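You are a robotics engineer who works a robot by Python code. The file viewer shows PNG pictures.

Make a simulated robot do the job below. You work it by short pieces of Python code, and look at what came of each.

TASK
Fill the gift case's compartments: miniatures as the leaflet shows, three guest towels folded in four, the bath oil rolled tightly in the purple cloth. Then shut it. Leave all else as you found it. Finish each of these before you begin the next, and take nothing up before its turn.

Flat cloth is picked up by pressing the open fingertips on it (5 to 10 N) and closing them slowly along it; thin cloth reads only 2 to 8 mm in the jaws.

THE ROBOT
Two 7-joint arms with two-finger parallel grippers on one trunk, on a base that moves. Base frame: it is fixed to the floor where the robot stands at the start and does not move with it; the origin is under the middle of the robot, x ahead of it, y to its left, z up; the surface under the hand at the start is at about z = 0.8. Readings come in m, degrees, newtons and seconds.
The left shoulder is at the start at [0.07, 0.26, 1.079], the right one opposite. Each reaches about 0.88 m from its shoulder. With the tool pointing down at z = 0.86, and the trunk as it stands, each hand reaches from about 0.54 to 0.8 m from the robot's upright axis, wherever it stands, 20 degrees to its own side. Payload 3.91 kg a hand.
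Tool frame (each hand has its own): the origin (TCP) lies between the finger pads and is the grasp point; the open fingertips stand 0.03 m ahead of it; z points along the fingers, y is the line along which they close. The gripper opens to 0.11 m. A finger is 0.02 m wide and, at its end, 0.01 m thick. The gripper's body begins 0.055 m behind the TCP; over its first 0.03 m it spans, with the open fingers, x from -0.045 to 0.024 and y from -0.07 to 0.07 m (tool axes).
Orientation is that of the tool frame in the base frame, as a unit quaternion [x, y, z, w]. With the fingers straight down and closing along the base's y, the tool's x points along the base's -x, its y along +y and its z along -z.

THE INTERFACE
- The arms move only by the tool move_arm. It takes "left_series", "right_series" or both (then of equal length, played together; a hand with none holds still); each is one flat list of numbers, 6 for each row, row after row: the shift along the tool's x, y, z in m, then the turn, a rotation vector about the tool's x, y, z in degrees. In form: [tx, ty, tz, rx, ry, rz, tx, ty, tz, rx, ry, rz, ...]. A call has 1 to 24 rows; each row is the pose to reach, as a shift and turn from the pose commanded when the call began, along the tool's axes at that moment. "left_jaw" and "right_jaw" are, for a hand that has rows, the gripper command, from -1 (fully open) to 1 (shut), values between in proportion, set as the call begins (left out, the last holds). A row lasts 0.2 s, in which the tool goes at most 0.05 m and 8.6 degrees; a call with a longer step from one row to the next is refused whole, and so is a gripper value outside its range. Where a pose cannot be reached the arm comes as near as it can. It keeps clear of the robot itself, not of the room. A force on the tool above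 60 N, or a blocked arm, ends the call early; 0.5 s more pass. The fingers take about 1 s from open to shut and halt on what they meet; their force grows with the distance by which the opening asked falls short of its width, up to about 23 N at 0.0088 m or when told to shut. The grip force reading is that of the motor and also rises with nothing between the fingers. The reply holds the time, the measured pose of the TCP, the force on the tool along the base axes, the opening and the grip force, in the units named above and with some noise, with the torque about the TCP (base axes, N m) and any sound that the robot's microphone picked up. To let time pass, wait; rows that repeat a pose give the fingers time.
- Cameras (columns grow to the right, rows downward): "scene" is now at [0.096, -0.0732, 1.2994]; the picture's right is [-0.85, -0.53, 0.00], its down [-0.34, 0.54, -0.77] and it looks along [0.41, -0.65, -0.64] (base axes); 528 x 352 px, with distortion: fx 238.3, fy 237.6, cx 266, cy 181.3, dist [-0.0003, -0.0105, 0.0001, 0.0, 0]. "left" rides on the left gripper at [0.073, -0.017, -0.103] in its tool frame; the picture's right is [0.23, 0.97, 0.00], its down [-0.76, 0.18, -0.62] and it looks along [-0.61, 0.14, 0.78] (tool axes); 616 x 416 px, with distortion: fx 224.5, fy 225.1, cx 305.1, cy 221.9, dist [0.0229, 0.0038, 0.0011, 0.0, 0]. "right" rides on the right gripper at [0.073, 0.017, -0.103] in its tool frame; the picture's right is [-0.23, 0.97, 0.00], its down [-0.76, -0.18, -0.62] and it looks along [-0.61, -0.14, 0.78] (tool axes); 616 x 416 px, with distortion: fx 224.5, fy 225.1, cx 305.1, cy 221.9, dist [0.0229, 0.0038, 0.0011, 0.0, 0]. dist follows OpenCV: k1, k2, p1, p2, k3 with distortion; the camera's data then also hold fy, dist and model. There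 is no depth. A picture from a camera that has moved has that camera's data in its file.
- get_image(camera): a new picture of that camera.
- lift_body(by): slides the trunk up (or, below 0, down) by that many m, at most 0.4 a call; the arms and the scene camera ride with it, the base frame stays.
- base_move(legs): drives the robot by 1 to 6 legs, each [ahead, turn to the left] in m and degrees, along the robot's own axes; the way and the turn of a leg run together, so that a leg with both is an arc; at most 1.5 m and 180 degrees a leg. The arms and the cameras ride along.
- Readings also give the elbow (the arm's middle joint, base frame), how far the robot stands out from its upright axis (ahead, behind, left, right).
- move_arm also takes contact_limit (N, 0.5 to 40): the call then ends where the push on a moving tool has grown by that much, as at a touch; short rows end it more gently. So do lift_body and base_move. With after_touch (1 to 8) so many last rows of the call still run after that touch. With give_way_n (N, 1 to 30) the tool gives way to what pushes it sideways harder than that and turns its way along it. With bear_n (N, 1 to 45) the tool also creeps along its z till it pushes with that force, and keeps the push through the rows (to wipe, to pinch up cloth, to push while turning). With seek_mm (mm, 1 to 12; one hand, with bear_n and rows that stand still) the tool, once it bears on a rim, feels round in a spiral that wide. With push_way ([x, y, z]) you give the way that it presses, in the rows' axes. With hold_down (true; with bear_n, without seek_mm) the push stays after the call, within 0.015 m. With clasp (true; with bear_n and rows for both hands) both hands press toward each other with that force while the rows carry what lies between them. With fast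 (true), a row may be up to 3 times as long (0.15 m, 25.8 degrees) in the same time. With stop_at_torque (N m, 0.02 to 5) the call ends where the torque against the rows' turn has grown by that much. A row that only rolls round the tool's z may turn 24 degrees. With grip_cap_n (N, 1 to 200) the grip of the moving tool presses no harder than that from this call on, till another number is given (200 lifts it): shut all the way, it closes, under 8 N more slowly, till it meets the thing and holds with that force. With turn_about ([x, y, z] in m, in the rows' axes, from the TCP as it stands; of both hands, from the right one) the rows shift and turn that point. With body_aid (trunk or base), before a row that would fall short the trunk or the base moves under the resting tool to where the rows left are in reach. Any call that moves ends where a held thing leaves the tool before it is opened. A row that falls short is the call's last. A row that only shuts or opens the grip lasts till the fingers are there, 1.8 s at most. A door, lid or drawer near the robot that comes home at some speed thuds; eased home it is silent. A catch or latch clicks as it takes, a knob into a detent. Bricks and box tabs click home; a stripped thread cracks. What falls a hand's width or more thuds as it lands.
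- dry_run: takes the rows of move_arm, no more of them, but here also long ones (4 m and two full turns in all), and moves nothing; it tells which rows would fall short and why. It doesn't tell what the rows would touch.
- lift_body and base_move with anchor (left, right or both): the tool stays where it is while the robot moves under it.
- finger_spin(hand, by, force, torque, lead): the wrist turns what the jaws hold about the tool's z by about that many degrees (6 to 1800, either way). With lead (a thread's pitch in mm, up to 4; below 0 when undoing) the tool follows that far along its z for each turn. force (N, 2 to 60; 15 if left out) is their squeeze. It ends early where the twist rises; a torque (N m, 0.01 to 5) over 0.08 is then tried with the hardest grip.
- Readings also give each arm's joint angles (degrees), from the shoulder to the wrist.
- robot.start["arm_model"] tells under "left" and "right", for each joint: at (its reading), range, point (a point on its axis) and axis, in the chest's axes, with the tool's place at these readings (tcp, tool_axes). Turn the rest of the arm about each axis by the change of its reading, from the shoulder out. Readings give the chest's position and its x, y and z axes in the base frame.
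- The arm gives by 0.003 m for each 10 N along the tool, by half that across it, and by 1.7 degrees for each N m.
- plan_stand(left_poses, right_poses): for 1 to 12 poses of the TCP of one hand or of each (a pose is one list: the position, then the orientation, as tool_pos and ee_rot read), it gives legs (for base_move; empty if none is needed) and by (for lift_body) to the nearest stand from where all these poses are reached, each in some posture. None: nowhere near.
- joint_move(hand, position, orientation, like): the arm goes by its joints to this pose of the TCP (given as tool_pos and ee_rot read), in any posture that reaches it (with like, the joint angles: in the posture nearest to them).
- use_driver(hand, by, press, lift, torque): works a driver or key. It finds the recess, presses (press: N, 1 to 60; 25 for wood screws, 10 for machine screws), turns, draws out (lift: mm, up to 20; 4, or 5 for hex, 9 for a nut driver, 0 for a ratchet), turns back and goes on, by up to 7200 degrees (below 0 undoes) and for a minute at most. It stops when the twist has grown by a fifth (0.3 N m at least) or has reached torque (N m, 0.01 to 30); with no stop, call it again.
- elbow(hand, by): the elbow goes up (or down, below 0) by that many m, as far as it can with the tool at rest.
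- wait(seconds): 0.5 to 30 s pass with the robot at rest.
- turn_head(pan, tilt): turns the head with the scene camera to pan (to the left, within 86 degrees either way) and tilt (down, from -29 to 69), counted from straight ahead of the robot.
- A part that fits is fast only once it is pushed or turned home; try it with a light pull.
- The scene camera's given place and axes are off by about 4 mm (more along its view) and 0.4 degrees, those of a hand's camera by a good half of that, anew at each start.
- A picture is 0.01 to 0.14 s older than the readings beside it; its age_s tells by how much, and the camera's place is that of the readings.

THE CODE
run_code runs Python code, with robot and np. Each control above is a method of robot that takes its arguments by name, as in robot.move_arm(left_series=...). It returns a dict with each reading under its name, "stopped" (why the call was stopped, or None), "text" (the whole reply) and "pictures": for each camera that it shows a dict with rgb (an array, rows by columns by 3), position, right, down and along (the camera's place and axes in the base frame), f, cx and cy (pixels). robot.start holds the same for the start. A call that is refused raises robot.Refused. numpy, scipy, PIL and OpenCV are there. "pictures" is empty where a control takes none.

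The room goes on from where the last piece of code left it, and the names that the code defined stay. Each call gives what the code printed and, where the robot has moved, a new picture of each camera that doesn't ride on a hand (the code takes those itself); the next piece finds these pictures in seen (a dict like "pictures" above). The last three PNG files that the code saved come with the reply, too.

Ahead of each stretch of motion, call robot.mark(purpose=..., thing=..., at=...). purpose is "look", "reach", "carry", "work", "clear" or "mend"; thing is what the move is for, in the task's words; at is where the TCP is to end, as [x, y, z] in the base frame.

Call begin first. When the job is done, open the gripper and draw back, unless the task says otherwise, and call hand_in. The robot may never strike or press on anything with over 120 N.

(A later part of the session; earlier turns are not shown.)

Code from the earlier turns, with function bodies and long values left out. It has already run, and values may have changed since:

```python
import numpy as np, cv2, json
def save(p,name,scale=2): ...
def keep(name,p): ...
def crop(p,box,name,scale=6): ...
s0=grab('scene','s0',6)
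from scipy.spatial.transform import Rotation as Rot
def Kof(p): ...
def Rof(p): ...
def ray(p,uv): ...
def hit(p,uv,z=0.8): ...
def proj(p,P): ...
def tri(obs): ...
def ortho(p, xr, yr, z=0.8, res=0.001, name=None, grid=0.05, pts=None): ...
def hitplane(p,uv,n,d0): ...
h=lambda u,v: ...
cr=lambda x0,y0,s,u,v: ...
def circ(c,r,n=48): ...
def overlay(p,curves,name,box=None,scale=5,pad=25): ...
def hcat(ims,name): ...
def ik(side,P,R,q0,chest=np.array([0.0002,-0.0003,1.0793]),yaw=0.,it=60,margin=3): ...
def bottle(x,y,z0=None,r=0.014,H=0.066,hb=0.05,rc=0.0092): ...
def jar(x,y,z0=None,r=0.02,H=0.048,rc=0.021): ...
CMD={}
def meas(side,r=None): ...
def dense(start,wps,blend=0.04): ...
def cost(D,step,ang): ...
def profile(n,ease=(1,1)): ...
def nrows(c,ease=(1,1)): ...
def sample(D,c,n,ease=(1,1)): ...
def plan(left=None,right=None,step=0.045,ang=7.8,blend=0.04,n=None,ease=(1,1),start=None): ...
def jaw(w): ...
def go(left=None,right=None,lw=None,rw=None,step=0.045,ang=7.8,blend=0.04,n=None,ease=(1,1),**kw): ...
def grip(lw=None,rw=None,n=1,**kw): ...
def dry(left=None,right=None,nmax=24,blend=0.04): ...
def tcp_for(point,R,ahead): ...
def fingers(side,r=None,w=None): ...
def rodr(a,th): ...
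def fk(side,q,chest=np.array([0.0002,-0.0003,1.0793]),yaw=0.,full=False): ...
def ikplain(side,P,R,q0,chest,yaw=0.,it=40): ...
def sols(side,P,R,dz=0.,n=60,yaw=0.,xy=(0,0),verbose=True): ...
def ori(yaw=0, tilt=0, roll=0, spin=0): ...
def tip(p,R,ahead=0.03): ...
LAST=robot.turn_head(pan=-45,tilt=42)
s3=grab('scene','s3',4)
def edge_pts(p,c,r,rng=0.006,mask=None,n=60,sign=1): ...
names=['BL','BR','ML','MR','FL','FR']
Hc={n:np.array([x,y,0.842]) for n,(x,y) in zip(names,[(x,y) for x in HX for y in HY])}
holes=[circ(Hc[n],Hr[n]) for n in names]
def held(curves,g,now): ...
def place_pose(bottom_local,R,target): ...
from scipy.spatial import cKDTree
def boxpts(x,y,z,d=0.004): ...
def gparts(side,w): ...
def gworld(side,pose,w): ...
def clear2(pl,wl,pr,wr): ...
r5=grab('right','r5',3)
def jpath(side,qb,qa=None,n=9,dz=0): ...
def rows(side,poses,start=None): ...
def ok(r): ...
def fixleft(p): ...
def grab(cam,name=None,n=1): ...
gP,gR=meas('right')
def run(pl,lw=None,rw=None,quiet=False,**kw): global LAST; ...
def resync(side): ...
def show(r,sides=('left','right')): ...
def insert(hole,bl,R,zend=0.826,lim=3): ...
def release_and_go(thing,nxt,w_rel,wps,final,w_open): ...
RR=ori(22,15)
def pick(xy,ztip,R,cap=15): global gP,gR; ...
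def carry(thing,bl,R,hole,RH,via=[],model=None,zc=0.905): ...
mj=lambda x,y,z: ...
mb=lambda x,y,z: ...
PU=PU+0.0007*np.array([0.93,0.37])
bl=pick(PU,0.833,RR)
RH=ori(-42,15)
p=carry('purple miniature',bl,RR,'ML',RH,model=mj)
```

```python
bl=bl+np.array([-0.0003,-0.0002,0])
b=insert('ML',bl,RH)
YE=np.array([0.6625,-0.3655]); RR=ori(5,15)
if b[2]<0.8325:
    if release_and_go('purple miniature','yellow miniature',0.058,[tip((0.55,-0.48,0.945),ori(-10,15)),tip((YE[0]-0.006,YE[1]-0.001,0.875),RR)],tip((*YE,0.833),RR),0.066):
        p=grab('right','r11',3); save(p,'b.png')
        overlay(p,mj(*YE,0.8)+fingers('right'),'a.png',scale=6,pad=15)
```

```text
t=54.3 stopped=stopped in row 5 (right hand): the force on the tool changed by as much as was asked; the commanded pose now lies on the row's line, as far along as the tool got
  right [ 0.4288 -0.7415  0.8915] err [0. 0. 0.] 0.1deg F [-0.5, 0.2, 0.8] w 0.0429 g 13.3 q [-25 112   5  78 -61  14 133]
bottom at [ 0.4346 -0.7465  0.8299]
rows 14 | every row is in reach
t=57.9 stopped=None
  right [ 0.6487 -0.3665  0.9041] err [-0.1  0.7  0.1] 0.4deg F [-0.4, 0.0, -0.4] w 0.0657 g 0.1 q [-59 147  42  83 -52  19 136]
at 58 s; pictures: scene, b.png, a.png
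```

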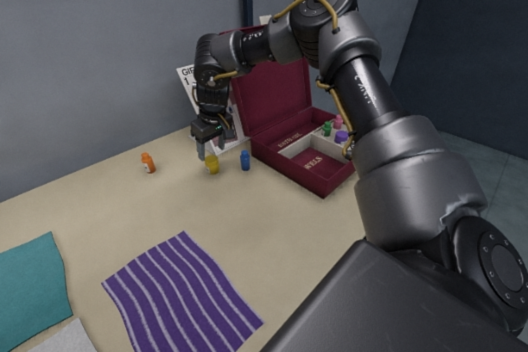

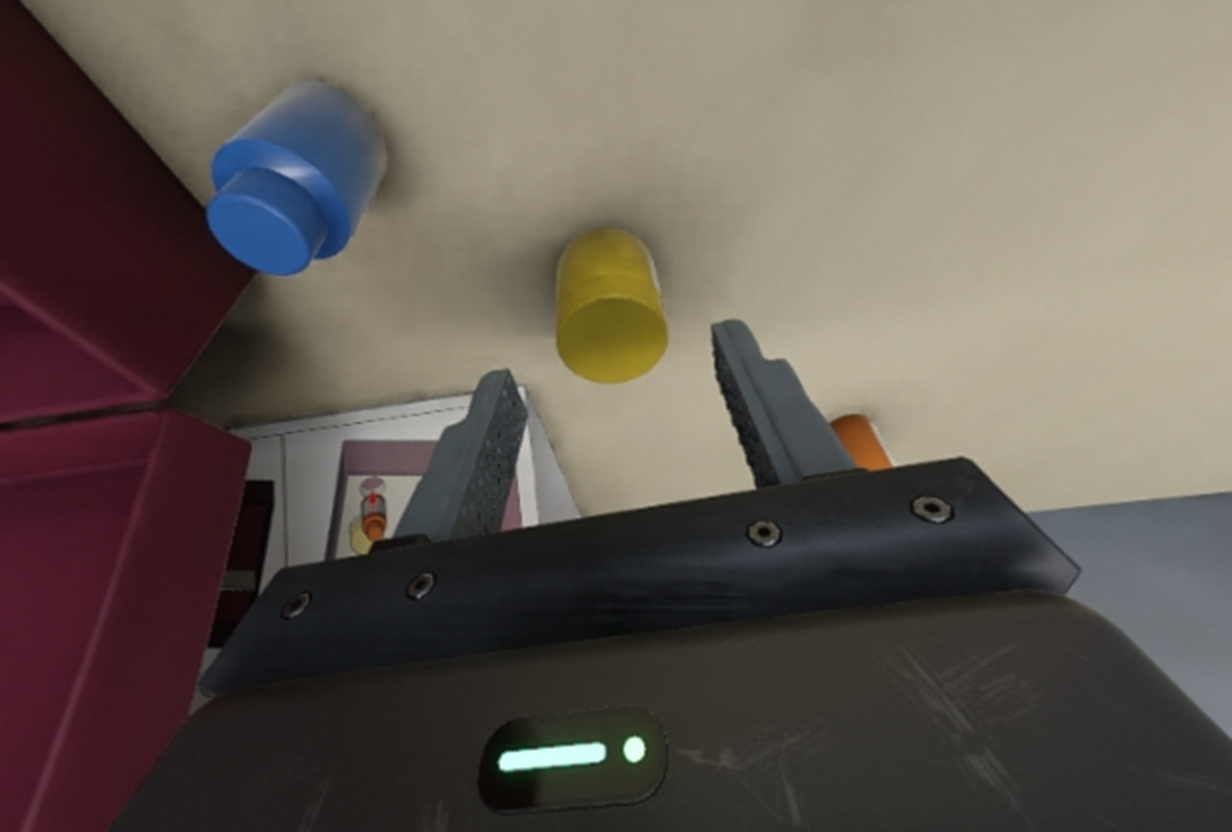

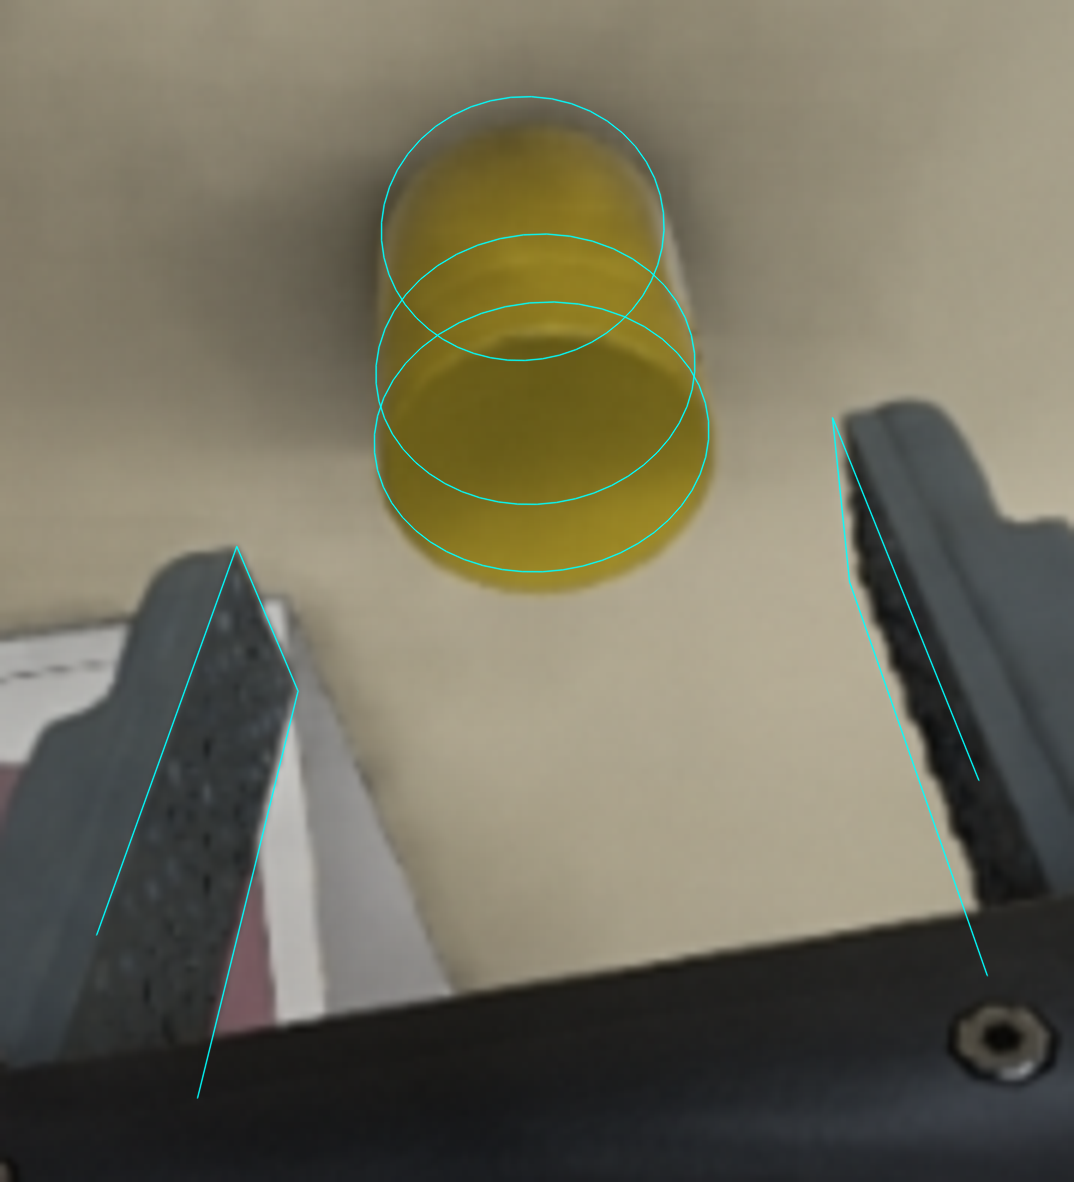

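```python
q=hit(p,h(612,338.5),0.848); print(q); YE=q[:2]
BLU=hit(p,h(265,233),0.866); print('blue',BLU)
bl=pick(YE,0.833,RR)
RH=ori(-45,15)
p=carry('yellow miniature',bl,RR,'MR',RH,via=[place_pose(bl,ori(-12,15),(0.50,-0.50,0.912))],model=mj,zc=0.908)
```

```text
[ 0.664 -0.365  0.848]
blue [ 0.5995 -0.4473  0.866 ]
t=60.6 stopped=None
  right [ 0.6566 -0.3657  0.8617] err [ 0.3  0.5 -0.3] 0.2deg F [-0.2, 0.0, -0.2] w 0.0426 g 13.0 q [-64 147  43  81 -50  16 135]
local [0.0086 0.0001 0.0615]
rows 17 | every row is in reach
t=64.5 stopped=None
  right [ 0.4297 -0.8141  0.9262] err [-0.1  0.6  0.5] 0.2deg F [-0.3, -0.2, -0.5] w 0.0426 g 13.2 q [-38 117   9  53 -61  29 122]
[ 0.4352 -0.8191  0.8645] [ 0.4354 -0.8198  0.8514]
at 65 s; pictures: scene, a.png
```

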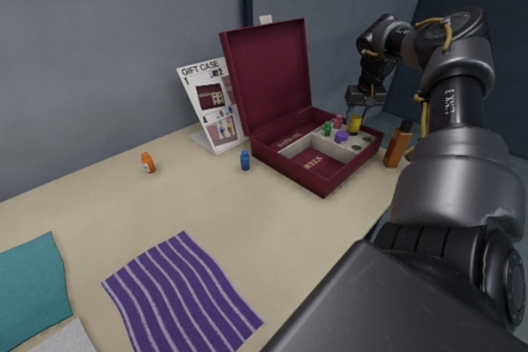

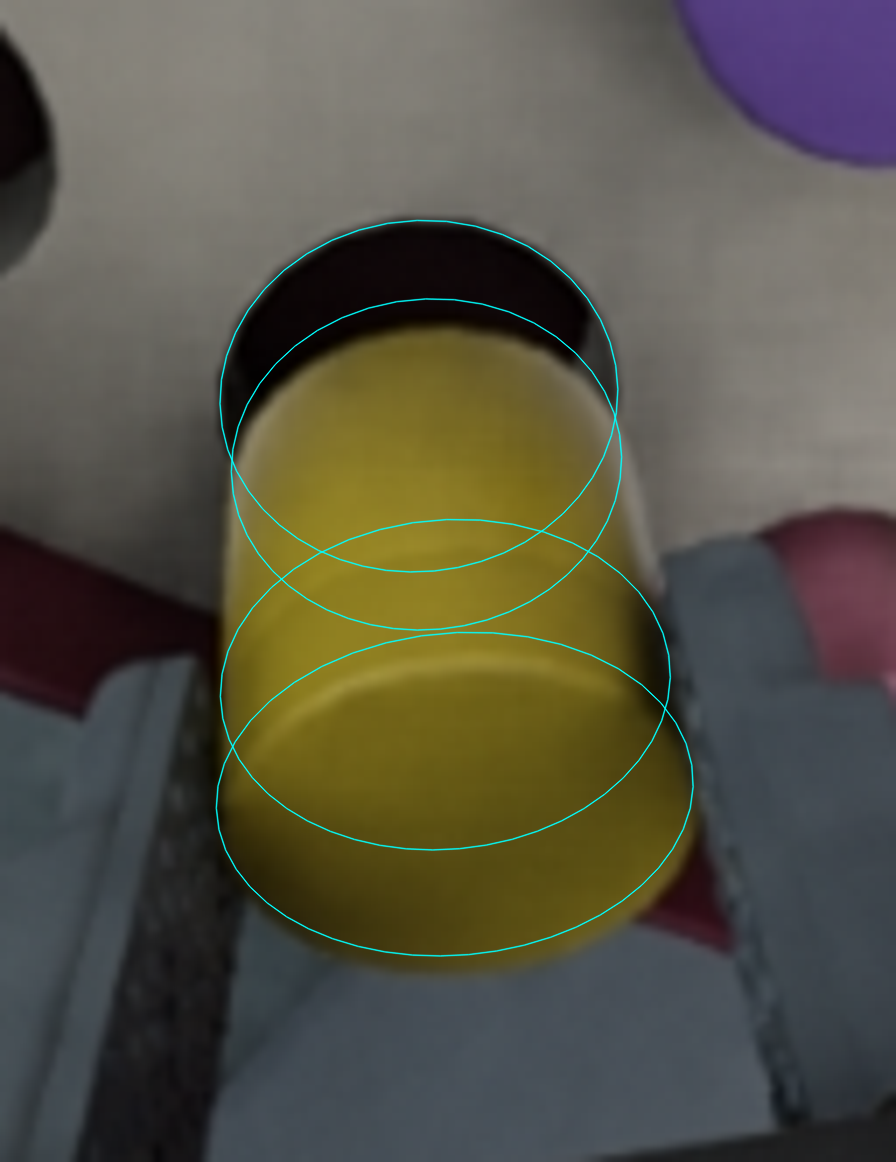

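```python
def along(bl,R,d):
    hd=-R[:,0].copy(); hd[2]=0; hd/=np.linalg.norm(hd); return bl+R.T@(hd*d)
bl=along(bl,RH,0.0018)
b=insert('MR',bl,RH)
if b[2]<0.8325:
    robot.mark(purpose='clear',thing='yellow miniature',at=list(CMD['right'][0]+[0,0,0.06]))
    grip(rw=0.058)
OR=hit(s3,(146.3,156.3),0.866); print(OR, hit(s0,h(159,372),0.866))
OR=np.array([0.804,-0.218])
P,R=CMD['right']
for yaw,tl in [(15,30),(25,30),(10,25)]:
    RR=ori(yaw,tl)
    dry(right=[(P+[0,0,0.075],R),tip((0.50,-0.45,0.95),ori(0,20)),tip((OR[0]-0.01,OR[1],0.89),RR),tip((*OR,0.855),RR)])
sols('right',*tip((*OR,0.855),ori(10,28)))
```

```text
t=66.8 stopped=stopped in row 5 (right hand): the force on the tool changed by as much as was asked; the commanded pose now lies on the row's line, as far along as the tool got
  right [ 0.4286 -0.8133  0.892 ] err [0. 0. 0.] 0.2deg F [-0.1, -0.2, -0.7] w 0.0426 g 13.1 q [-41 114  10  55 -58  26 124]
bottom at [ 0.4354 -0.8195  0.8303]
t=67.3 stopped=None
  right [ 0.4288 -0.8134  0.8919] err [ 0.2 -0.1 -0.1] 0.2deg F [-0.2, -0.2, -0.2] w 0.0574 g 0.1 q [-41 114  10  55 -58  26 124]
[ 0.7897 -0.2196  0.866 ] [ 0.8017 -0.2191  0.866 ]
rows 20 | right hand would fall short: row 17, 18, 19, 20 (row 17: joint 1, 2 at its end (1 is at the shoulder); short by 0.046 m and 2.0 degrees; another posture of the arm reaches the last pose; with body_aid the robot looks for a place from which the rows are in reach)
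rows 20 | right hand would fall short: row 17, 18, 19, 20 (row 17: joint 1, 2 at its end (1 is at the shoulder); short by 0.039 m and 3.0 degrees; another posture of the arm reaches the last pose; with body_aid the robot looks for a place from which the rows are in reach)
rows 20 | right hand would fall short: row 16, 17, 18, 19, 20 (row 16: joint 1, 2 at its end (1 is at the shoulder); short by 0.021 m and 0.0 degrees; another posture of the arm reaches the last pose; with body_aid the robot looks for a place from which the rows are in reach)
   q [ 63  -6   0  54  29 -90 -34] elbow [ 0.42 -0.22  0.94] margin 16
   q [ 70   4  -1  42 -59 -80  48] elbow [ 0.43 -0.29  0.98] margin 24
   q [ 72 -12  10  41  61 -78 -69] elbow [ 0.43 -0.19  0.99] margin 11
   q [ 84  11 -49  31 -72 -38  81] elbow [ 0.45 -0.31  1.06] margin 11
   q [  87  -16   62   30   72  -34 -101] elbow [ 0.44 -0.18  1.08] margin 6
   q [ 93  13 -87  36 -67  -7 101] elbow [ 0.45 -0.31  1.1 ] margin 17
   q [  94  -16   89   34   69  -13 -115] elbow [ 0.44 -0.18  1.1 ] margin 6
   q [  98   13 -107   42  -59    6  114] elbow [ 0.44 -0.32  1.12] margin 24
   q [ 107   10 -139   53  -36   22  139] elbow [ 0.44 -0.3   1.17] margin 7
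   q [ 108  -11  146   52   39   21 -155] elbow [ 0.43 -0.2   1.17] margin 1
at 67 s; pictures: scene
```

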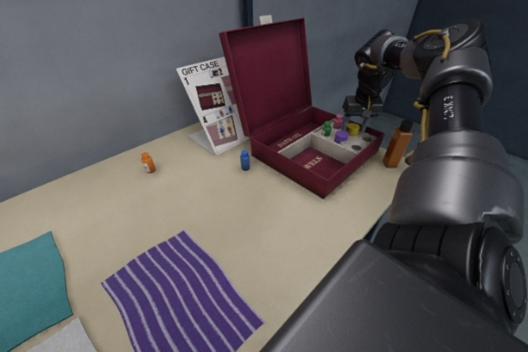

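```python
s5=grab('scene','s5',6)
# scene camera correction from things measured with the hand camera
print(proj(s3,[Hc[n] for n in ['FL','FR','MR']]))
cs=lambda u,v: cr(370,105,10,u,v)
print('base corners',hit(s3,cs(128,572),0.8),hit(s3,cs(168,632),0.8),hit(s3,cs(268,630),0.8))
print('r5 corner',hit(r5,h(147,42),0.8))
a=hit(s3,cs(168,632),0.8); b=hit(s3,cs(268,630),0.8); c=hit(s3,cs(128,572),0.8)
print(np.linalg.norm(a-b),np.linalg.norm(a-c),np.degrees(np.arctan2(*(b-a)[1::-1])),np.degrees(np.arctan2(*(c-a)[1::-1])))
ctr=(b+c)/2; print(ctr)
def height(p,uv,xy):
    d=ray(p,uv)[0]; o=np.array(p['position']); t=((np.array(xy)[:2]-o[:2])@d[:2])/(d[:2]@d[:2]); return o+t*d
print(height(s3,cs(308,293),a),height(s3,cs(422,293),b),height(s3,cs(375,170),ctr))
crop(s5,(370,105,440,185),'a.png',10); crop(r5,(0,0,130,130),'b.png',6)
```

```text
[[355.5841 146.155 ]
 [366.1342 137.8569]
 [350.6489 131.6489]]
base corners [ 0.2909 -0.8044  0.8   ] [ 0.2666 -0.782   0.8   ] [ 0.2434 -0.8068  0.8   ]
r5 corner [ 0.2954 -0.8095  0.8   ]
0.03391918897992689 0.033063569013011454 -133.06040841821923 -42.58199299569058
[ 0.2672 -0.8056  0.8   ]
[ 0.2681 -0.7817  0.9287] [ 0.2441 -0.8067  0.9284] [ 0.2695 -0.8051  0.9598]
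at 67 s; pictures: a.png, b.png
```

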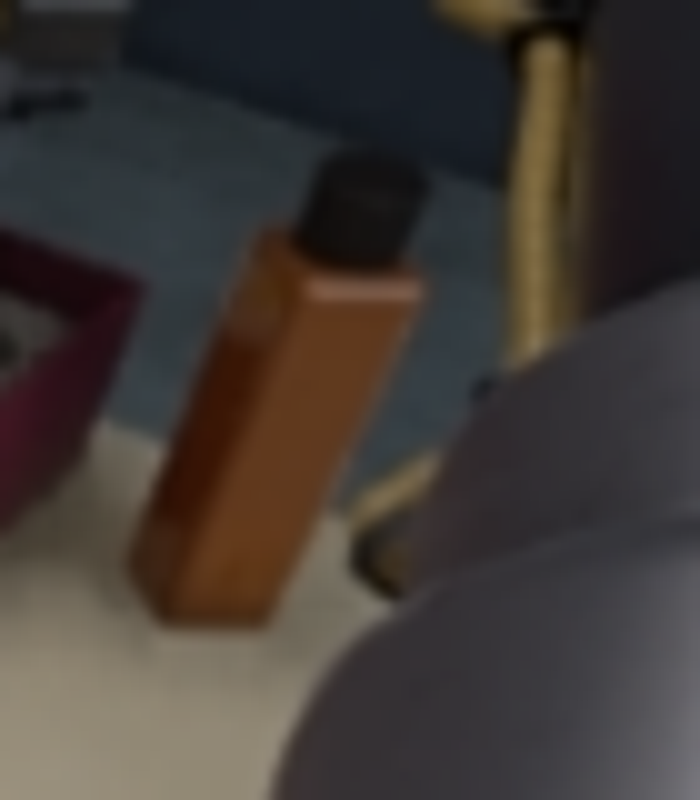

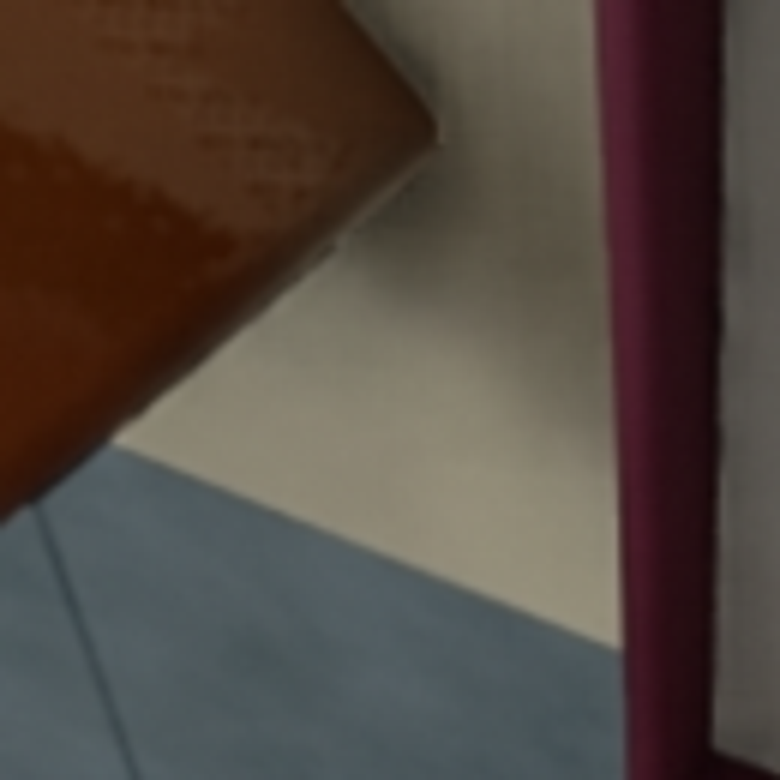

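```python
BLU=BLU[:2]; RR=ori(-5,15)
P,R=CMD['right']
wp=[(P+[0.003,0.003,0.075],R),tip((0.53,-0.53,0.95),ori(-15,15)),tip((BLU[0]-0.005,BLU[1],0.888),RR)]
if ok(dry(right=wp+[tip((*BLU,0.8535),RR)])):
    robot.mark(purpose='reach',thing='blue miniature',at=list(tip((*BLU,0.8535),RR)[0]))
    go(right=wp,rw=0.046)
    p=grab('right','r12',3)
    overlay(p,mb(*BLU,0.8)+fingers('right'),'a.png',scale=6,pad=15)
```

```text
rows 13 | every row is in reach
t=70.2 stopped=None
  right [ 0.5869 -0.4465  0.917 ] err [0.1 0.1 0. ] 0.1deg F [-0.2, 0.1, -0.3] w 0.0455 g 0.0 q [-48 137  32  94 -51  16 142]
at 70 s; pictures: scene, a.png
```

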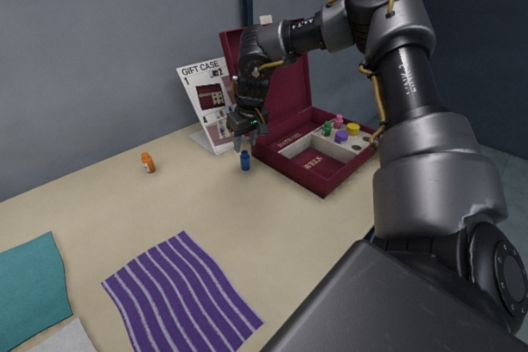

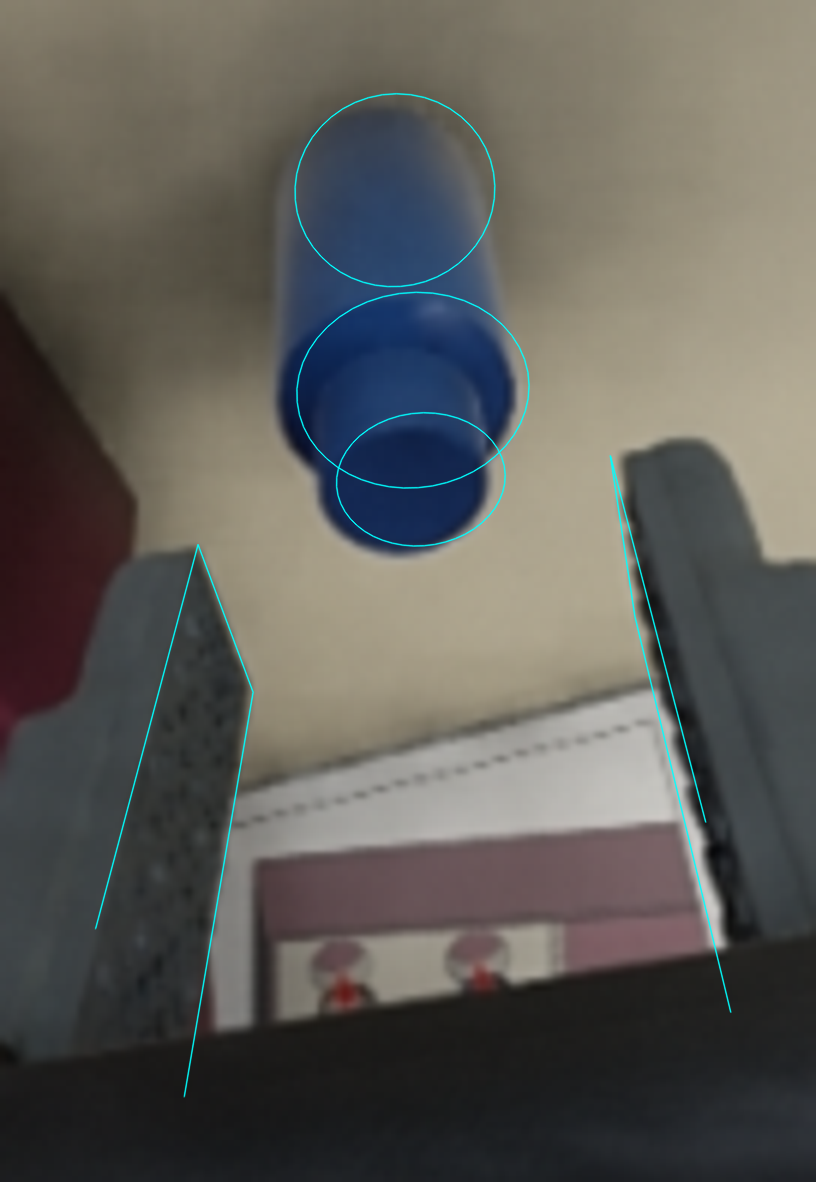

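```python
BLU=BLU+np.array([0.0011,-0.0024])
bl=pick(BLU,0.8535,RR)
RH=ori(-48,15)
p=carry('blue miniature',bl,RR,'FL',RH,model=mb,zc=0.90)
```

```text
t=72.7 stopped=None
  right [ 0.5927 -0.4495  0.8826] err [-0.1 -0.4  0.1] 0.1deg F [-0.2, -0.2, 0.3] w 0.0205 g 13.2 q [-52 137  32  93 -48  13 141]
local [0.0137 0.0004 0.0818]
rows 13 | every row is in reach
t=75.8 stopped=None
  right [ 0.3686 -0.7414  0.9466] err [-0.  -0.4  0. ] 0.2deg F [-0.1, -0.1, -0.3] w 0.0205 g 13.0 q [  0 114 -13  86 -68  14 137]
[ 0.374  -0.7471  0.864 ] [ 0.3743 -0.7466  0.8514]
at 76 s; pictures: scene, a.png
```

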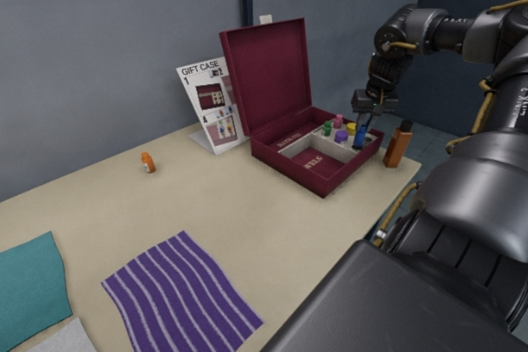

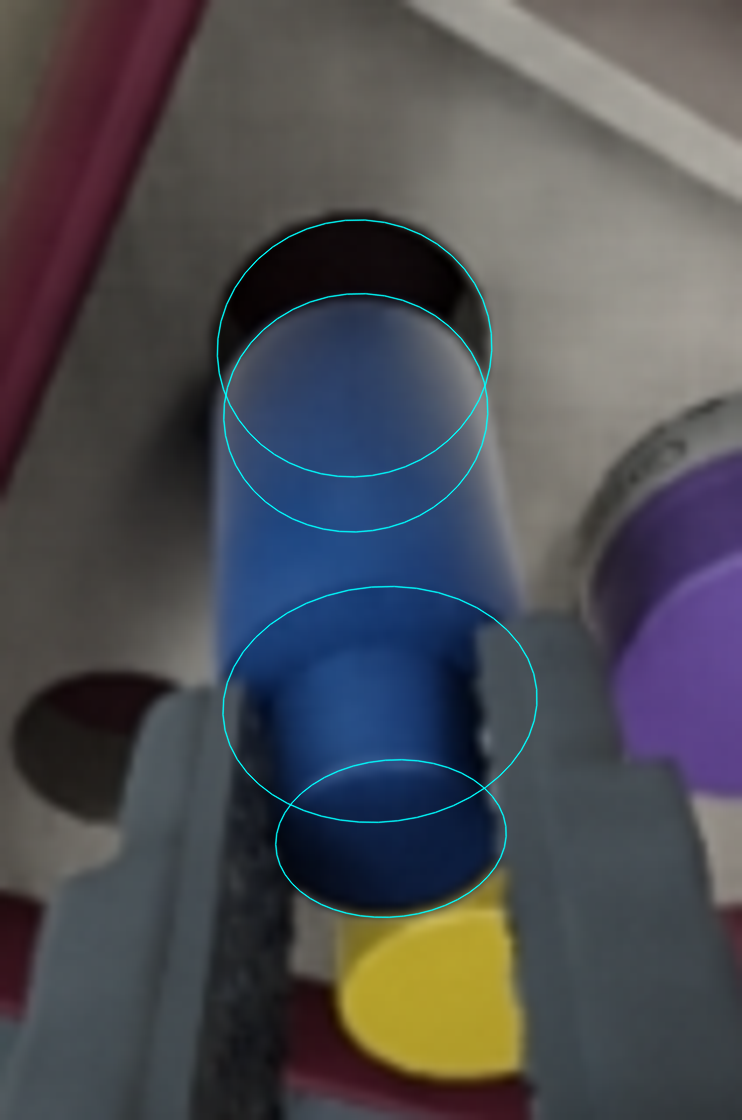

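```python
bl=along(bl,RH,0.0004)
b=insert('FL',bl,RH)
if b[2]<0.8325:
    robot.mark(purpose='clear',thing='blue miniature',at=list(CMD['right'][0]+[0,0,0.1]))
    grip(rw=0.042)
for zs in (1.05,1.12):
  for st in [(0.38,-0.70),(0.37,-0.60)]:
    qa,_,_=ik('right',np.array([*st,zs]),ori(-35,20),LAST['right_joint angles'])
    print('start',st,zs,np.round(qa))
    for e in [(0.55,-0.35,1.05),(0.75,-0.22,1.0)]:
        S=sols('right',np.array(e),ori(10,25),verbose=False)
        for qb,el in S:
            if qb[0]>60 and qb[2]<-60 and qb[4]>-78:
                Ps=np.array([fk('right',qa+(qb-qa)*t)[0] for t in np.linspace(0,1,21)])
                print('   ',e,np.round(qb),'zmin',Ps[:,2].min().round(3),Ps[Ps[:,2].argmin()])
```

```text
t=78.0 stopped=stopped in row 5 (right hand): the force on the tool changed by as much as was asked; the commanded pose now lies on the row's line, as far along as the tool got
  right [ 0.3681 -0.741   0.9125] err [0. 0. 0.] 0.1deg F [-0.1, 0.0, 0.5] w 0.0205 g 13.6 q [  0 111 -14  87 -67  10 138]
bottom at [ 0.3738 -0.7469  0.8299]
t=78.7 stopped=None
  right [ 0.3682 -0.7412  0.9121] err [ 0.1 -0.2 -0.4] 0.3deg F [0.1, -0.4, 0.0] w 0.0426 g 0.0 q [  0 111 -14  87 -67  10 138]
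start (0.38, -0.7) 1.05 [  7. 126. -15.  93. -63.  23. 133.]
    (0.55, -0.35, 1.05) [ 137.   49. -117.  109.  -73.   13.  139.] zmin 0.873 [ 0.4319 -0.5642  0.8733]
    (0.55, -0.35, 1.05) [ 149.   42. -140.  110.  -54.   17.  143.] zmin 0.855 [ 0.4558 -0.525   0.8553]
    (0.75, -0.22, 1.0) [ 115.   14. -117.   54.  -65.   19.  124.] zmin 0.756 [ 0.5574 -0.4898  0.7565]
    (0.75, -0.22, 1.0) [ 122.   11. -138.   61.  -45.   29.  140.] zmin 0.743 [ 0.5336 -0.4825  0.7427]
start (0.37, -0.6) 1.05 [ 11. 128.  -7. 114. -67.  19. 152.]
    (0.55, -0.35, 1.05) [ 137.   49. -117.  109.  -73.   13.  139.] zmin 0.905 [ 0.4431 -0.4916  0.905 ]
    (0.55, -0.35, 1.05) [ 149.   42. -140.  110.  -54.   17.  143.] zmin 0.891 [ 0.4446 -0.4725  0.8913]
    (0.75, -0.22, 1.0) [ 115.   14. -117.   54.  -65.   19.  124.] zmin 0.799 [ 0.5606 -0.446   0.7994]
    (0.75, -0.22, 1.0) [ 122.   11. -138.   61.  -45.   29.  140.] zmin 0.787 [ 0.5587 -0.3913  0.7866]
start (0.38, -0.7) 1.12 [  4. 133. -11.  85. -67.  32. 128.]
    (0.55, -0.35, 1.05) [ 137.   49. -117.  109.  -73.   13.  139.] zmin 0.883 [ 0.432  -0.567   0.8828]
    (0.55, -0.35, 1.05) [ 149.   42. -140.  110.  -54.   17.  143.] zmin 0.865 [ 0.4602 -0.5262  0.8646]
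    (0.75, -0.22, 1.0) [ 115.   14. -117.   54.  -65.   19.  124.] zmin 0.762 [ 0.5397 -0.5274  0.762 ]
    (0.75, -0.22, 1.0) [ 122.   11. -138.   61.  -45.   29.  140.] zmin 0.749 [ 0.549  -0.48    0.7486]
start (0.37, -0.6) 1.12 [ 11. 134.  -3. 106. -70.  28. 147.]
    (0.55, -0.35, 1.05) [ 137.   49. -117.  109.  -73.   13.  139.] zmin 0.92 [ 0.4501 -0.4951  0.9203]
    (0.55, -0.35, 1.05) [ 149.   42. -140.  110.  -54.   17.  143.] zmin 0.907 [ 0.454  -0.4768  0.9066]
    (0.75, -0.22, 1.0) [ 115.   14. -117.   54.  -65.   19.  124.] zmin 0.812 [ 0.581  -0.443   0.8121]
    (0.75, -0.22, 1.0) [ 122.   11. -138.   61.  -45.   29.  140.] zmin 0.8 [ 0.5811 -0.3893  0.7996]
at 79 s; pictures: scene
```

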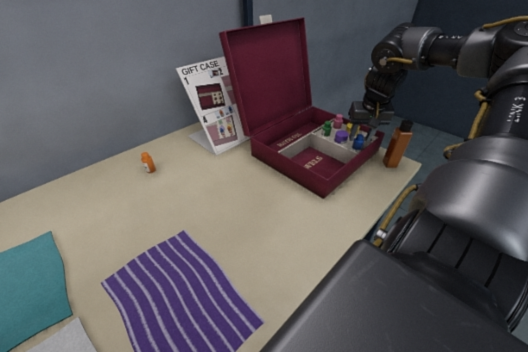

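```python
P,R=CMD['right']
wp=[(P+[0,0.003,0.08],R),(np.array([0.38,-0.60,1.06]),ori(-25,22))]
if ok(dry(right=wp)):
    robot.mark(purpose='reach',thing='orange miniature',at=list(tip((*OR,0.855),ori(10,25))[0]))
    go(right=wp)
    e=np.array([0.56,-0.29,1.05]); Re=ori(10,25)
    qb,_,_=ik('right',e,Re,[130,40,-115,105,-70,13,135]); print(qb)
    try:
        r=robot.joint_move(hand='right',position=list(e),orientation=list(Rot.from_matrix(Re).as_quat()),like=[float(v) for v in qb])
        LAST=r; CMD['right']=(e,Re); show(r)
    except robot.Refused as ex: print('refused',ex)
```

```text
rows 7 | every row is in reach
t=80.4 stopped=None
  right [ 0.3798 -0.5993  1.0606] err [-0.2  0.7  0.6] 0.3deg F [-0.1, -0.2, -0.1] w 0.0426 g 0.1 q [ 13 126  -6 112 -68  19 141]
[ 134.694    41.438  -115.2488  109.1137  -70.2016   11.9996  147.4849]
t=85.0 stopped=None
  left [0.52   0.2194 0.9996] err [ 0.  -0.6 -0.4] 0.3deg F [-0.7, 0.0, 0.1] w 0.0551 g 0.0 q [ 135   33 -123  114  -59   20  -40]
  right [ 0.5599 -0.2905  1.05  ] err [-0.1 -0.5  0. ] 0.2deg F [0.2, -0.3, -0.5] w 0.0426 g 0.1 q [ 133   42 -112  109  -73   12  147]
at 85 s; pictures: scene
```

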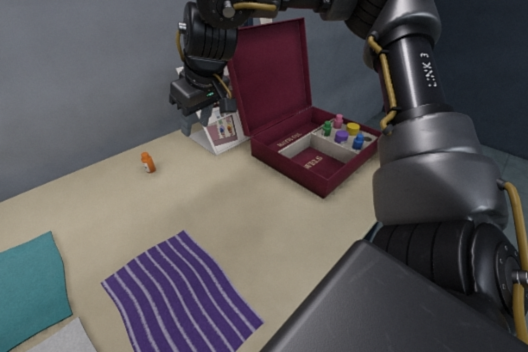

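```python
RR=ori(10,24)
wp=[tip((OR[0]-0.012,OR[1]-0.002,0.89),RR)]
if ok(dry(right=wp+[tip((*OR,0.855),RR)])):
    go(right=wp,rw=0.05)
    p=grab('right','r13',3); save(p,'b.png')
    overlay(p,mb(*OR,0.8)+fingers('right'),'a.png',scale=6,pad=15)
```

```text
rows 9 | every row is in reach
t=87.1 stopped=None
  right [ 0.7794 -0.2225  0.9173] err [-0.6 -0.4 -0.1] 0.3deg F [0.0, -0.5, -0.3] w 0.0505 g 0.0 q [ 106   10 -122   44  -57   21  122]
at 87 s; pictures: scene, b.png, a.png
```

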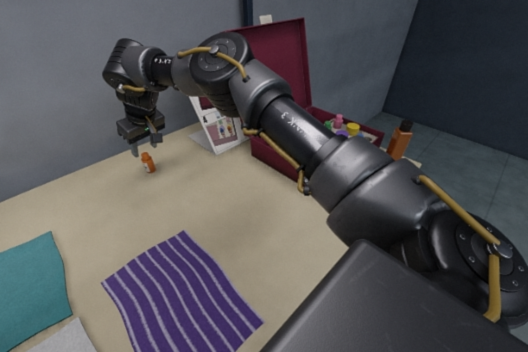

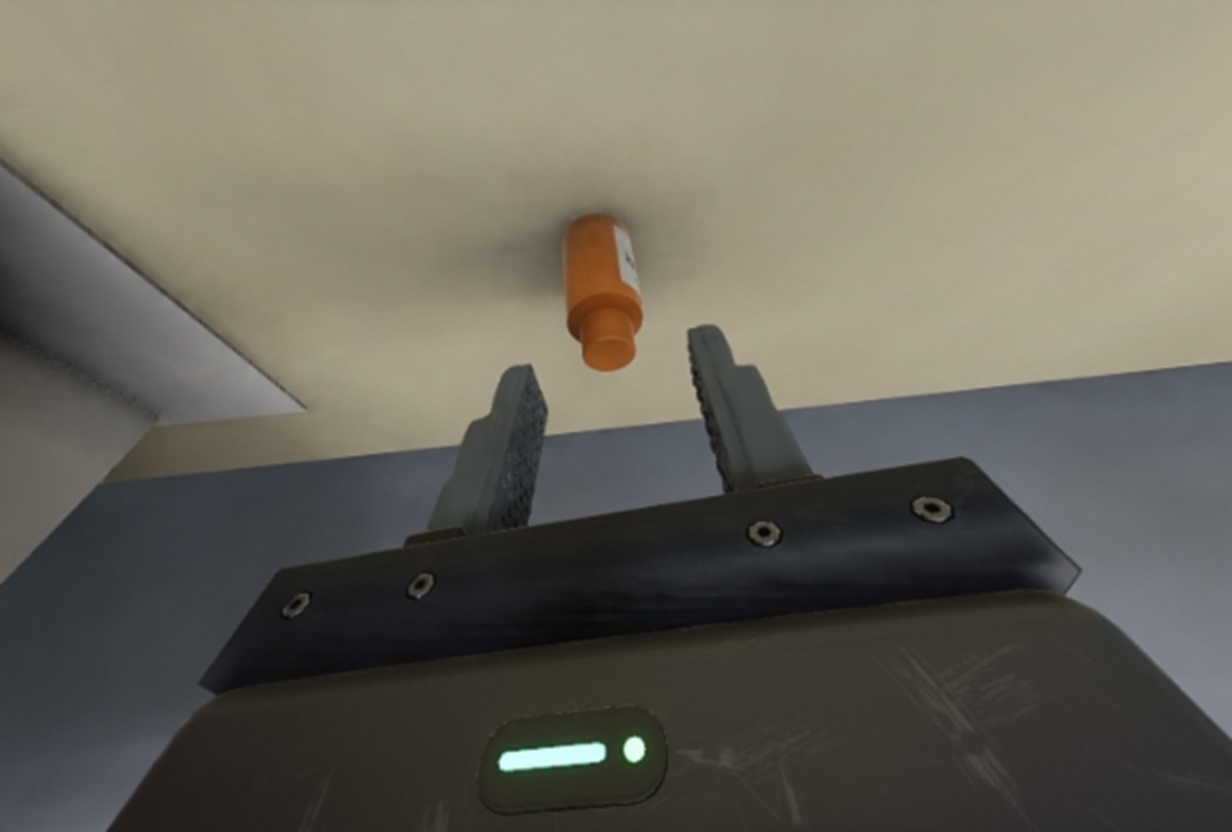

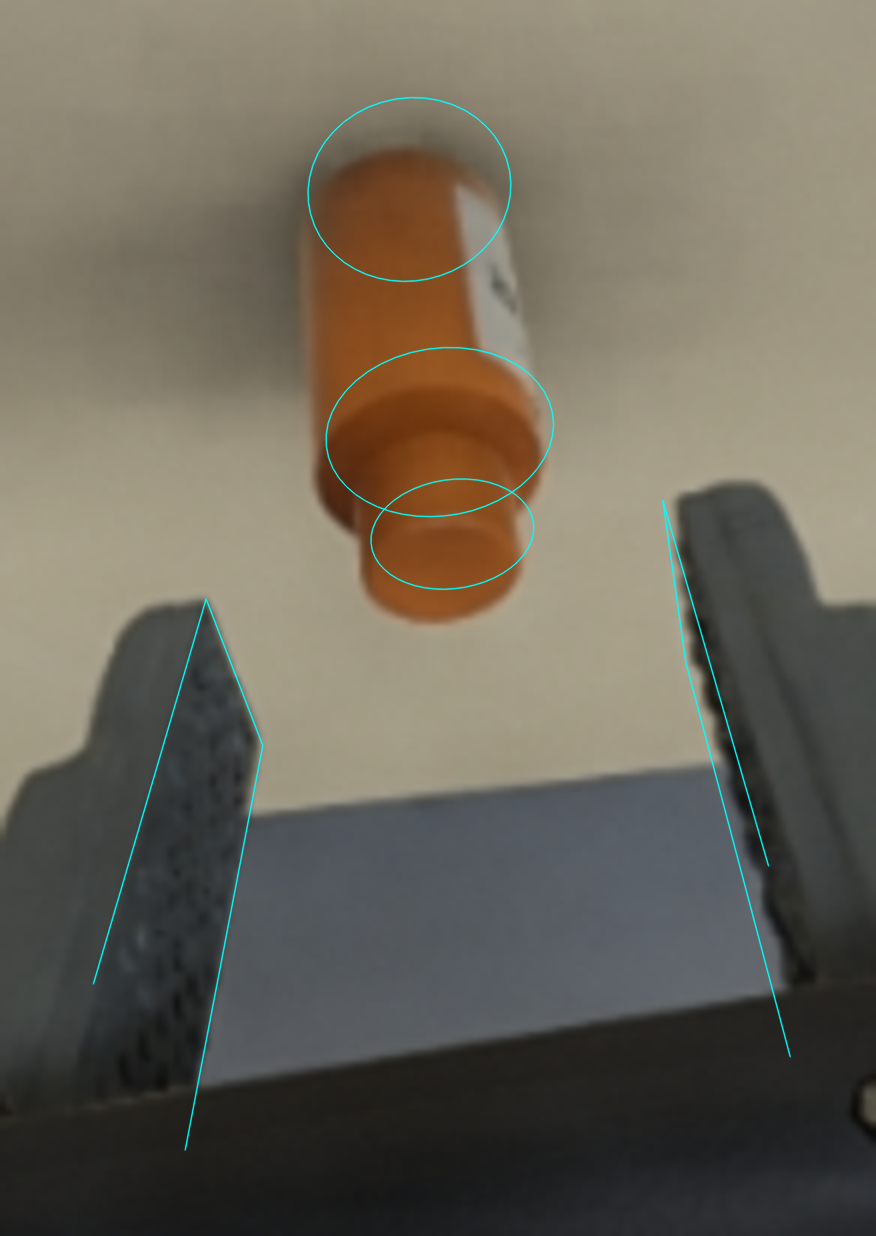

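```python
q=hit(p,h(608.7,353.3),0.866); print(q); OR=q[:2]+np.array([0.0003,0])
RH=ori(-100,24); c=Hc['FR']
oil=np.vstack([boxpts((0.243,0.293),(-0.833,-0.783),(0.8,0.93),0.005),boxpts((0.252,0.284),(-0.824,-0.792),(0.93,0.962),0.004)])
fin=tip((c[0],c[1],0.8845),RH)
print({k:round(cKDTree(oil).query(v)[0].min(),3) for k,v in gworld('right',fin,0.042).items()})
d=dry(right=[tip((*OR,0.855),RR),tip((OR[0]-0.02,OR[1],0.965),RR),tip((0.52,-0.46,0.975),ori(-40,24)),tip((0.40,-0.72,0.98),ori(-90,24)),tip((c[0],c[1],0.975),RH),fin])
if ok(d):
    bl=pick(OR,0.855,RR)
    p=carry('orange miniature',bl,RR,'FR',RH,via=[place_pose(bl,ori(-40,24),(0.52,-0.46,0.92)),place_pose(bl,ori(-90,24),(0.40,-0.72,0.925))],model=mb,zc=0.915)
```

```text
[ 0.8102 -0.2197  0.866 ]
{'f': np.float64(0.044), 'b': np.float64(0.026), 'c': np.float64(0.114)}
rows 23 | right hand would fall short: row 10, 11, 12, 13, 14, 15, 16, 17, 18, 19, 20, 21, 22, 23 (row 10: joint 5, 7 at its end (1 is at the shoulder); short by 0.011 m and 2.0 degrees; another posture of the arm reaches the last pose; with body_aid the robot looks for a place from which the rows are in reach)
at 87 s; pictures: scene
```

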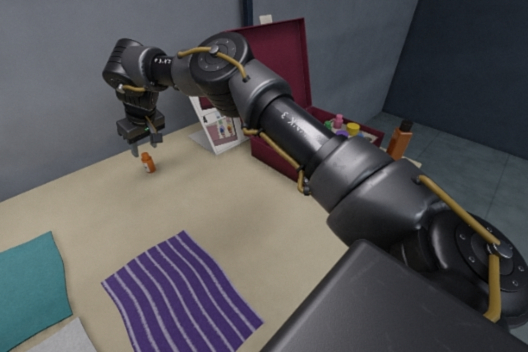

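```python
T=cKDTree(oil)
for tl in (14,18,24):
    print(tl,[(y,round(min(T.query(v)[0].min() for v in gworld('right',tip((c[0],c[1],0.8845),ori(y,tl)),0.042).values()),3)) for y in range(-100,30,10)])
for tl in (18,22):
  for y in (-60,-75,-90):
    print(tl,y); 
    for q_,e_ in sols('right',*tip((c[0],c[1],0.8845),ori(y,tl)),verbose=False):
        if q_[0]>40 and q_[2]<-40: print('    ',np.round(q_),np.round(e_,2))
```

```text
14 [(-100, np.float64(0.024)), (-90, np.float64(0.021)), (-80, np.float64(0.015)), (-70, np.float64(0.01)), (-60, np.float64(0.009)), (-50, np.float64(0.012)), (-40, np.float64(0.023)), (-30, np.float64(0.024)), (-20, np.float64(0.015)), (-10, np.float64(0.013)), (0, np.float64(0.013)), (10, np.float64(0.013)), (20, np.float64(0.015))]
18 [(-100, np.float64(0.025)), (-90, np.float64(0.021)), (-80, np.float64(0.015)), (-70, np.float64(0.008)), (-60, np.float64(0.005)), (-50, np.float64(0.005)), (-40, np.float64(0.016)), (-30, np.float64(0.02)), (-20, np.float64(0.009)), (-10, np.float64(0.006)), (0, np.float64(0.006)), (10, np.float64(0.007)), (20, np.float64(0.009))]
24 [(-100, np.float64(0.026)), (-90, np.float64(0.021)), (-80, np.float64(0.015)), (-70, np.float64(0.006)), (-60, np.float64(0.002)), (-50, np.float64(0.001)), (-40, np.float64(0.007)), (-30, np.float64(0.011)), (-20, np.float64(0.004)), (-10, np.float64(0.001)), (0, np.float64(0.002)), (10, np.float64(0.001)), (20, np.float64(0.001))]
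18 -60
18 -75
18 -90
22 -60
22 -75
22 -90
at 87 s; pictures: none, as the robot has not moved
```

```python
for dz in (0,0.12):
  for tl,y in [(14,-35),(14,-90),(20,-90)]:
    print('dz',dz,tl,y); sols('right',*tip((c[0],c[1],0.8845),ori(y,tl)),dz=dz,n=100)
for dz in (0,0.06,0.12):
  for tl in (14,18,22):
    print('pick',dz,tl,[np.round(s[0]).astype(int).tolist() for s in sols('right',*tip((*OR,0.855),ori(10,tl)),dz=dz,verbose=False) if s[0][2]<-80])
```

```text
dz 0 14 -35
   q [-27 102  25  54 -80   9  97] elbow [ 0.14 -0.63  1.15] margin 3
   q [ 109   44   88   53   83    5 -153] elbow [ 0.31 -0.54  1.16] margin 1
   q [-17 110  -6  62 -63  24 109] elbow [ 0.14 -0.62  1.19] margin 20
   q [ -54  137  -73   64   58   27 -171] elbow [ 0.28 -0.54  1.22] margin 1
   q [ 126   43  107   64   58   27 -171] elbow [ 0.28 -0.54  1.22] margin 1
   q [-17 117 -22  68 -45  32 121] elbow [ 0.15 -0.6   1.23] margin 29
   q [-41 135 -60  71  31  36 171] elbow [ 0.24 -0.55  1.26] margin 1
   q [139  45 120  71  31  36 171] elbow [ 0.24 -0.55  1.26] margin 1
   q [-23 125 -37  72 -19  38 138] elbow [ 0.17 -0.58  1.26] margin 21
   q [147  48 129  73  11  39 158] elbow [ 0.21 -0.56  1.27] margin 14
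   q [-31 131 -49  73   7  39 155] elbow [ 0.21 -0.56  1.27] margin 15
dz 0 14 -90
   q [102  38  81  52  83   6 -92] elbow [ 0.34 -0.52  1.14] margin 1
   q [-32 119  -5  63 -61  26 171] elbow [ 0.19 -0.59  1.22] margin 1
   q [ 127   37  116   70   34   36 -127] elbow [ 0.3  -0.51  1.24] margin 30
   q [ -48  141  -58   72   22   38 -134] elbow [ 0.29 -0.52  1.25] margin 5
   q [ -33  129  -28   70  -34   36 -170] elbow [ 0.22 -0.56  1.25] margin 1
   q [ 145   48  146   71  -23   38 -163] elbow [ 0.23 -0.55  1.26] margin 1
   q [ 138   42  132   73    3   39 -146] elbow [ 0.26 -0.53  1.26] margin 15
   q [ -37  134  -39   72  -15   39 -158] elbow [ 0.24 -0.54  1.26] margin 12
dz 0 20 -90
   q [ 95  33  75  62  83  -4 -94] elbow [ 0.37 -0.49  1.11] margin 1
   q [ 116   31  103   73   49   22 -116] elbow [ 0.35 -0.48  1.21] margin 34
   q [ 127   33  117   77   26   28 -130] elbow [ 0.32 -0.49  1.25] margin 29
   q [ -30  128  -24   75  -40   25 -171] elbow [ 0.21 -0.57  1.26] margin 1
   q [ 146   46  146   77  -25   29 -162] elbow [ 0.23 -0.55  1.27] margin 1
   q [ 137   38  131   79    1   31 -146] elbow [ 0.28 -0.51  1.27] margin 16
   q [ -37  137  -39   78  -16   30 -156] elbow [ 0.25 -0.53  1.28] margin 10
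dz 0.12 14 -35
   q [  30   42   47   69   26 -107  -49] elbow [ 0.22 -0.53  0.98] margin 7
   q [  34   40   65   68  -27 -108  -12] elbow [ 0.23 -0.53  0.98] margin 7
   q [  32   47   35   61   58 -109  -74] elbow [ 0.22 -0.55  1.  ] margin 5
   q [  38   43   72   62  -56 -109   10] elbow [ 0.24 -0.54  1.  ] margin 5
   q [  42   49   75   48  -83 -110   35] elbow [ 0.23 -0.56  1.04] margin 1
   q [  39   51   25   48   83 -110  -96] elbow [ 0.24 -0.56  1.04] margin 1
   q [ 35  80 -19  48 -82 -16  85] elbow [ 0.14 -0.63  1.15] margin 1
   q [  85   44   91   49   82  -16 -147] elbow [ 0.32 -0.55  1.18] margin 2
   q [ 69  85 -72  54 -73  -1  94] elbow [ 0.13 -0.63  1.19] margin 11
   q [  96   85 -105   56  -69    4   97] elbow [ 0.13 -0.63  1.2 ] margin 14
   q [-54  96  38  59 -63   9 102] elbow [ 0.13 -0.63  1.22] margin 11
   q [ 128   83 -146   59  -62   10  103] elbow [ 0.13 -0.63  1.22] margin 1
   q [-36 102   4  63 -51  18 112] elbow [ 0.14 -0.63  1.25] margin 30
   q [ 108   47  118   62   54   16 -171] elbow [ 0.3  -0.56  1.26] margin 1
   q [-39 116 -27  70 -15  28 139] elbow [ 0.19 -0.61  1.3 ] margin 27
   q [-52 126 -43  69  20  28 163] elbow [ 0.24 -0.58  1.31] margin 8
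   q [129  55 138  70  16  28 161] elbow [ 0.24 -0.58  1.31] margin 8
dz 0.12 14 -90
   q [  26   44   41   70    8 -107   28] elbow [ 0.21 -0.54  0.98] margin 7
   q [  28   43   48   69  -14 -107   43] elbow [ 0.21 -0.53  0.98] margin 7
   q [  31   43   53   67  -34 -108   57] elbow [ 0.22 -0.53  0.98] margin 7
   q [  32   50   17   58   65 -110  -15] elbow [ 0.22 -0.56  1.01] margin 5
   q [  39   51    9   47   83 -110  -33] elbow [ 0.24 -0.56  1.04] margin 1
   q [  41   49   59   47  -83 -110   99] elbow [ 0.23 -0.56  1.04] margin 1
   q [ 78  38  78  47  83 -18 -81] elbow [ 0.34 -0.52  1.15] margin 1
   q [ 80  78 -81  49 -81 -13 150] elbow [ 0.18 -0.62  1.18] margin 3
   q [  95   78 -105   52  -76   -5  154] elbow [ 0.18 -0.62  1.2 ] margin 7
   q [  95   38  104   58   63   10 -100] elbow [ 0.35 -0.52  1.21] margin 20
   q [ 119   74 -146   57  -66    8  164] elbow [ 0.19 -0.62  1.23] margin 1
   q [-58 107  26  59 -62  11 167] elbow [ 0.19 -0.62  1.24] margin 5
   q [ 112   42  126   67   32   26 -124] elbow [ 0.32 -0.53  1.28] margin 20
   q [ -49  119  -12   67  -34   25 -171] elbow [ 0.22 -0.59  1.29] margin 1
   q [ 122   48  142   70    5   30 -144] elbow [ 0.28 -0.55  1.31] margin 5
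   q [ -56  131  -35   70    0   30 -147] elbow [ 0.28 -0.56  1.31] margin 9
dz 0.12 20 -90
   q [  24   41   46   75  -14 -105   45] elbow [ 0.2  -0.53  0.96] margin 10
   q [  22   43   36   75   17 -105   25] elbow [ 0.19 -0.53  0.96] margin 10
   q [  27   41   52   73  -35 -105   60] elbow [ 0.21 -0.53  0.97] margin 9
   q [  24   47   23   69   51 -106    0] elbow [ 0.2  -0.55  0.98] margin 8
   q [  37   46   59   57  -83 -110   99] elbow [ 0.23 -0.55  1.01] margin 1
   q [  32   51    8   57   83 -110  -27] elbow [ 0.22 -0.56  1.02] margin 1
   q [ 72  33  73  57  83 -26 -81] elbow [ 0.36 -0.49  1.11] margin 1
   q [ 88  32  96  65  65  -2 -97] elbow [ 0.37 -0.49  1.18] margin 19
   q [ 83  81 -88  60 -77 -17 158] elbow [ 0.16 -0.63  1.19] margin 6
   q [  96   80 -107   61  -75  -13  161] elbow [ 0.16 -0.63  1.2 ] margin 9
   q [-54 105  24  66 -62   0 171] elbow [ 0.18 -0.62  1.24] margin 1
   q [ 105   35  118   72   39   14 -116] elbow [ 0.36 -0.5   1.26] margin 29
   q [ -47  118  -10   72  -39   14 -171] elbow [ 0.22 -0.6   1.3 ] margin 1
   q [ -58  135  -39   76    2   21 -142] elbow [ 0.3  -0.54  1.31] margin 7
   q [ -51  127  -25   75  -19   19 -157] elbow [ 0.25 -0.57  1.31] margin 14
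   q [ 125   48  146   76   -6   21 -148] elbow [ 0.28 -0.55  1.32] margin 1
pick 0 14 []
pick 0 18 []
pick 0 22 [[97, -1, -134, 18, -55, 38, 117], [103, 3, -145, 35, -40, 38, 135]]
pick 0.06 14 []
pick 0.06 18 []
pick 0.06 22 [[91, -1, -134, 16, -51, 35, 118], [97, 3, -145, 33, -36, 35, 136]]
pick 0.12 14 []
pick 0.12 18 []
pick 0.12 22 [[89, 1, -146, 24, -34, 35, 135]]
at 87 s; pictures: none, as the robot has not moved
```

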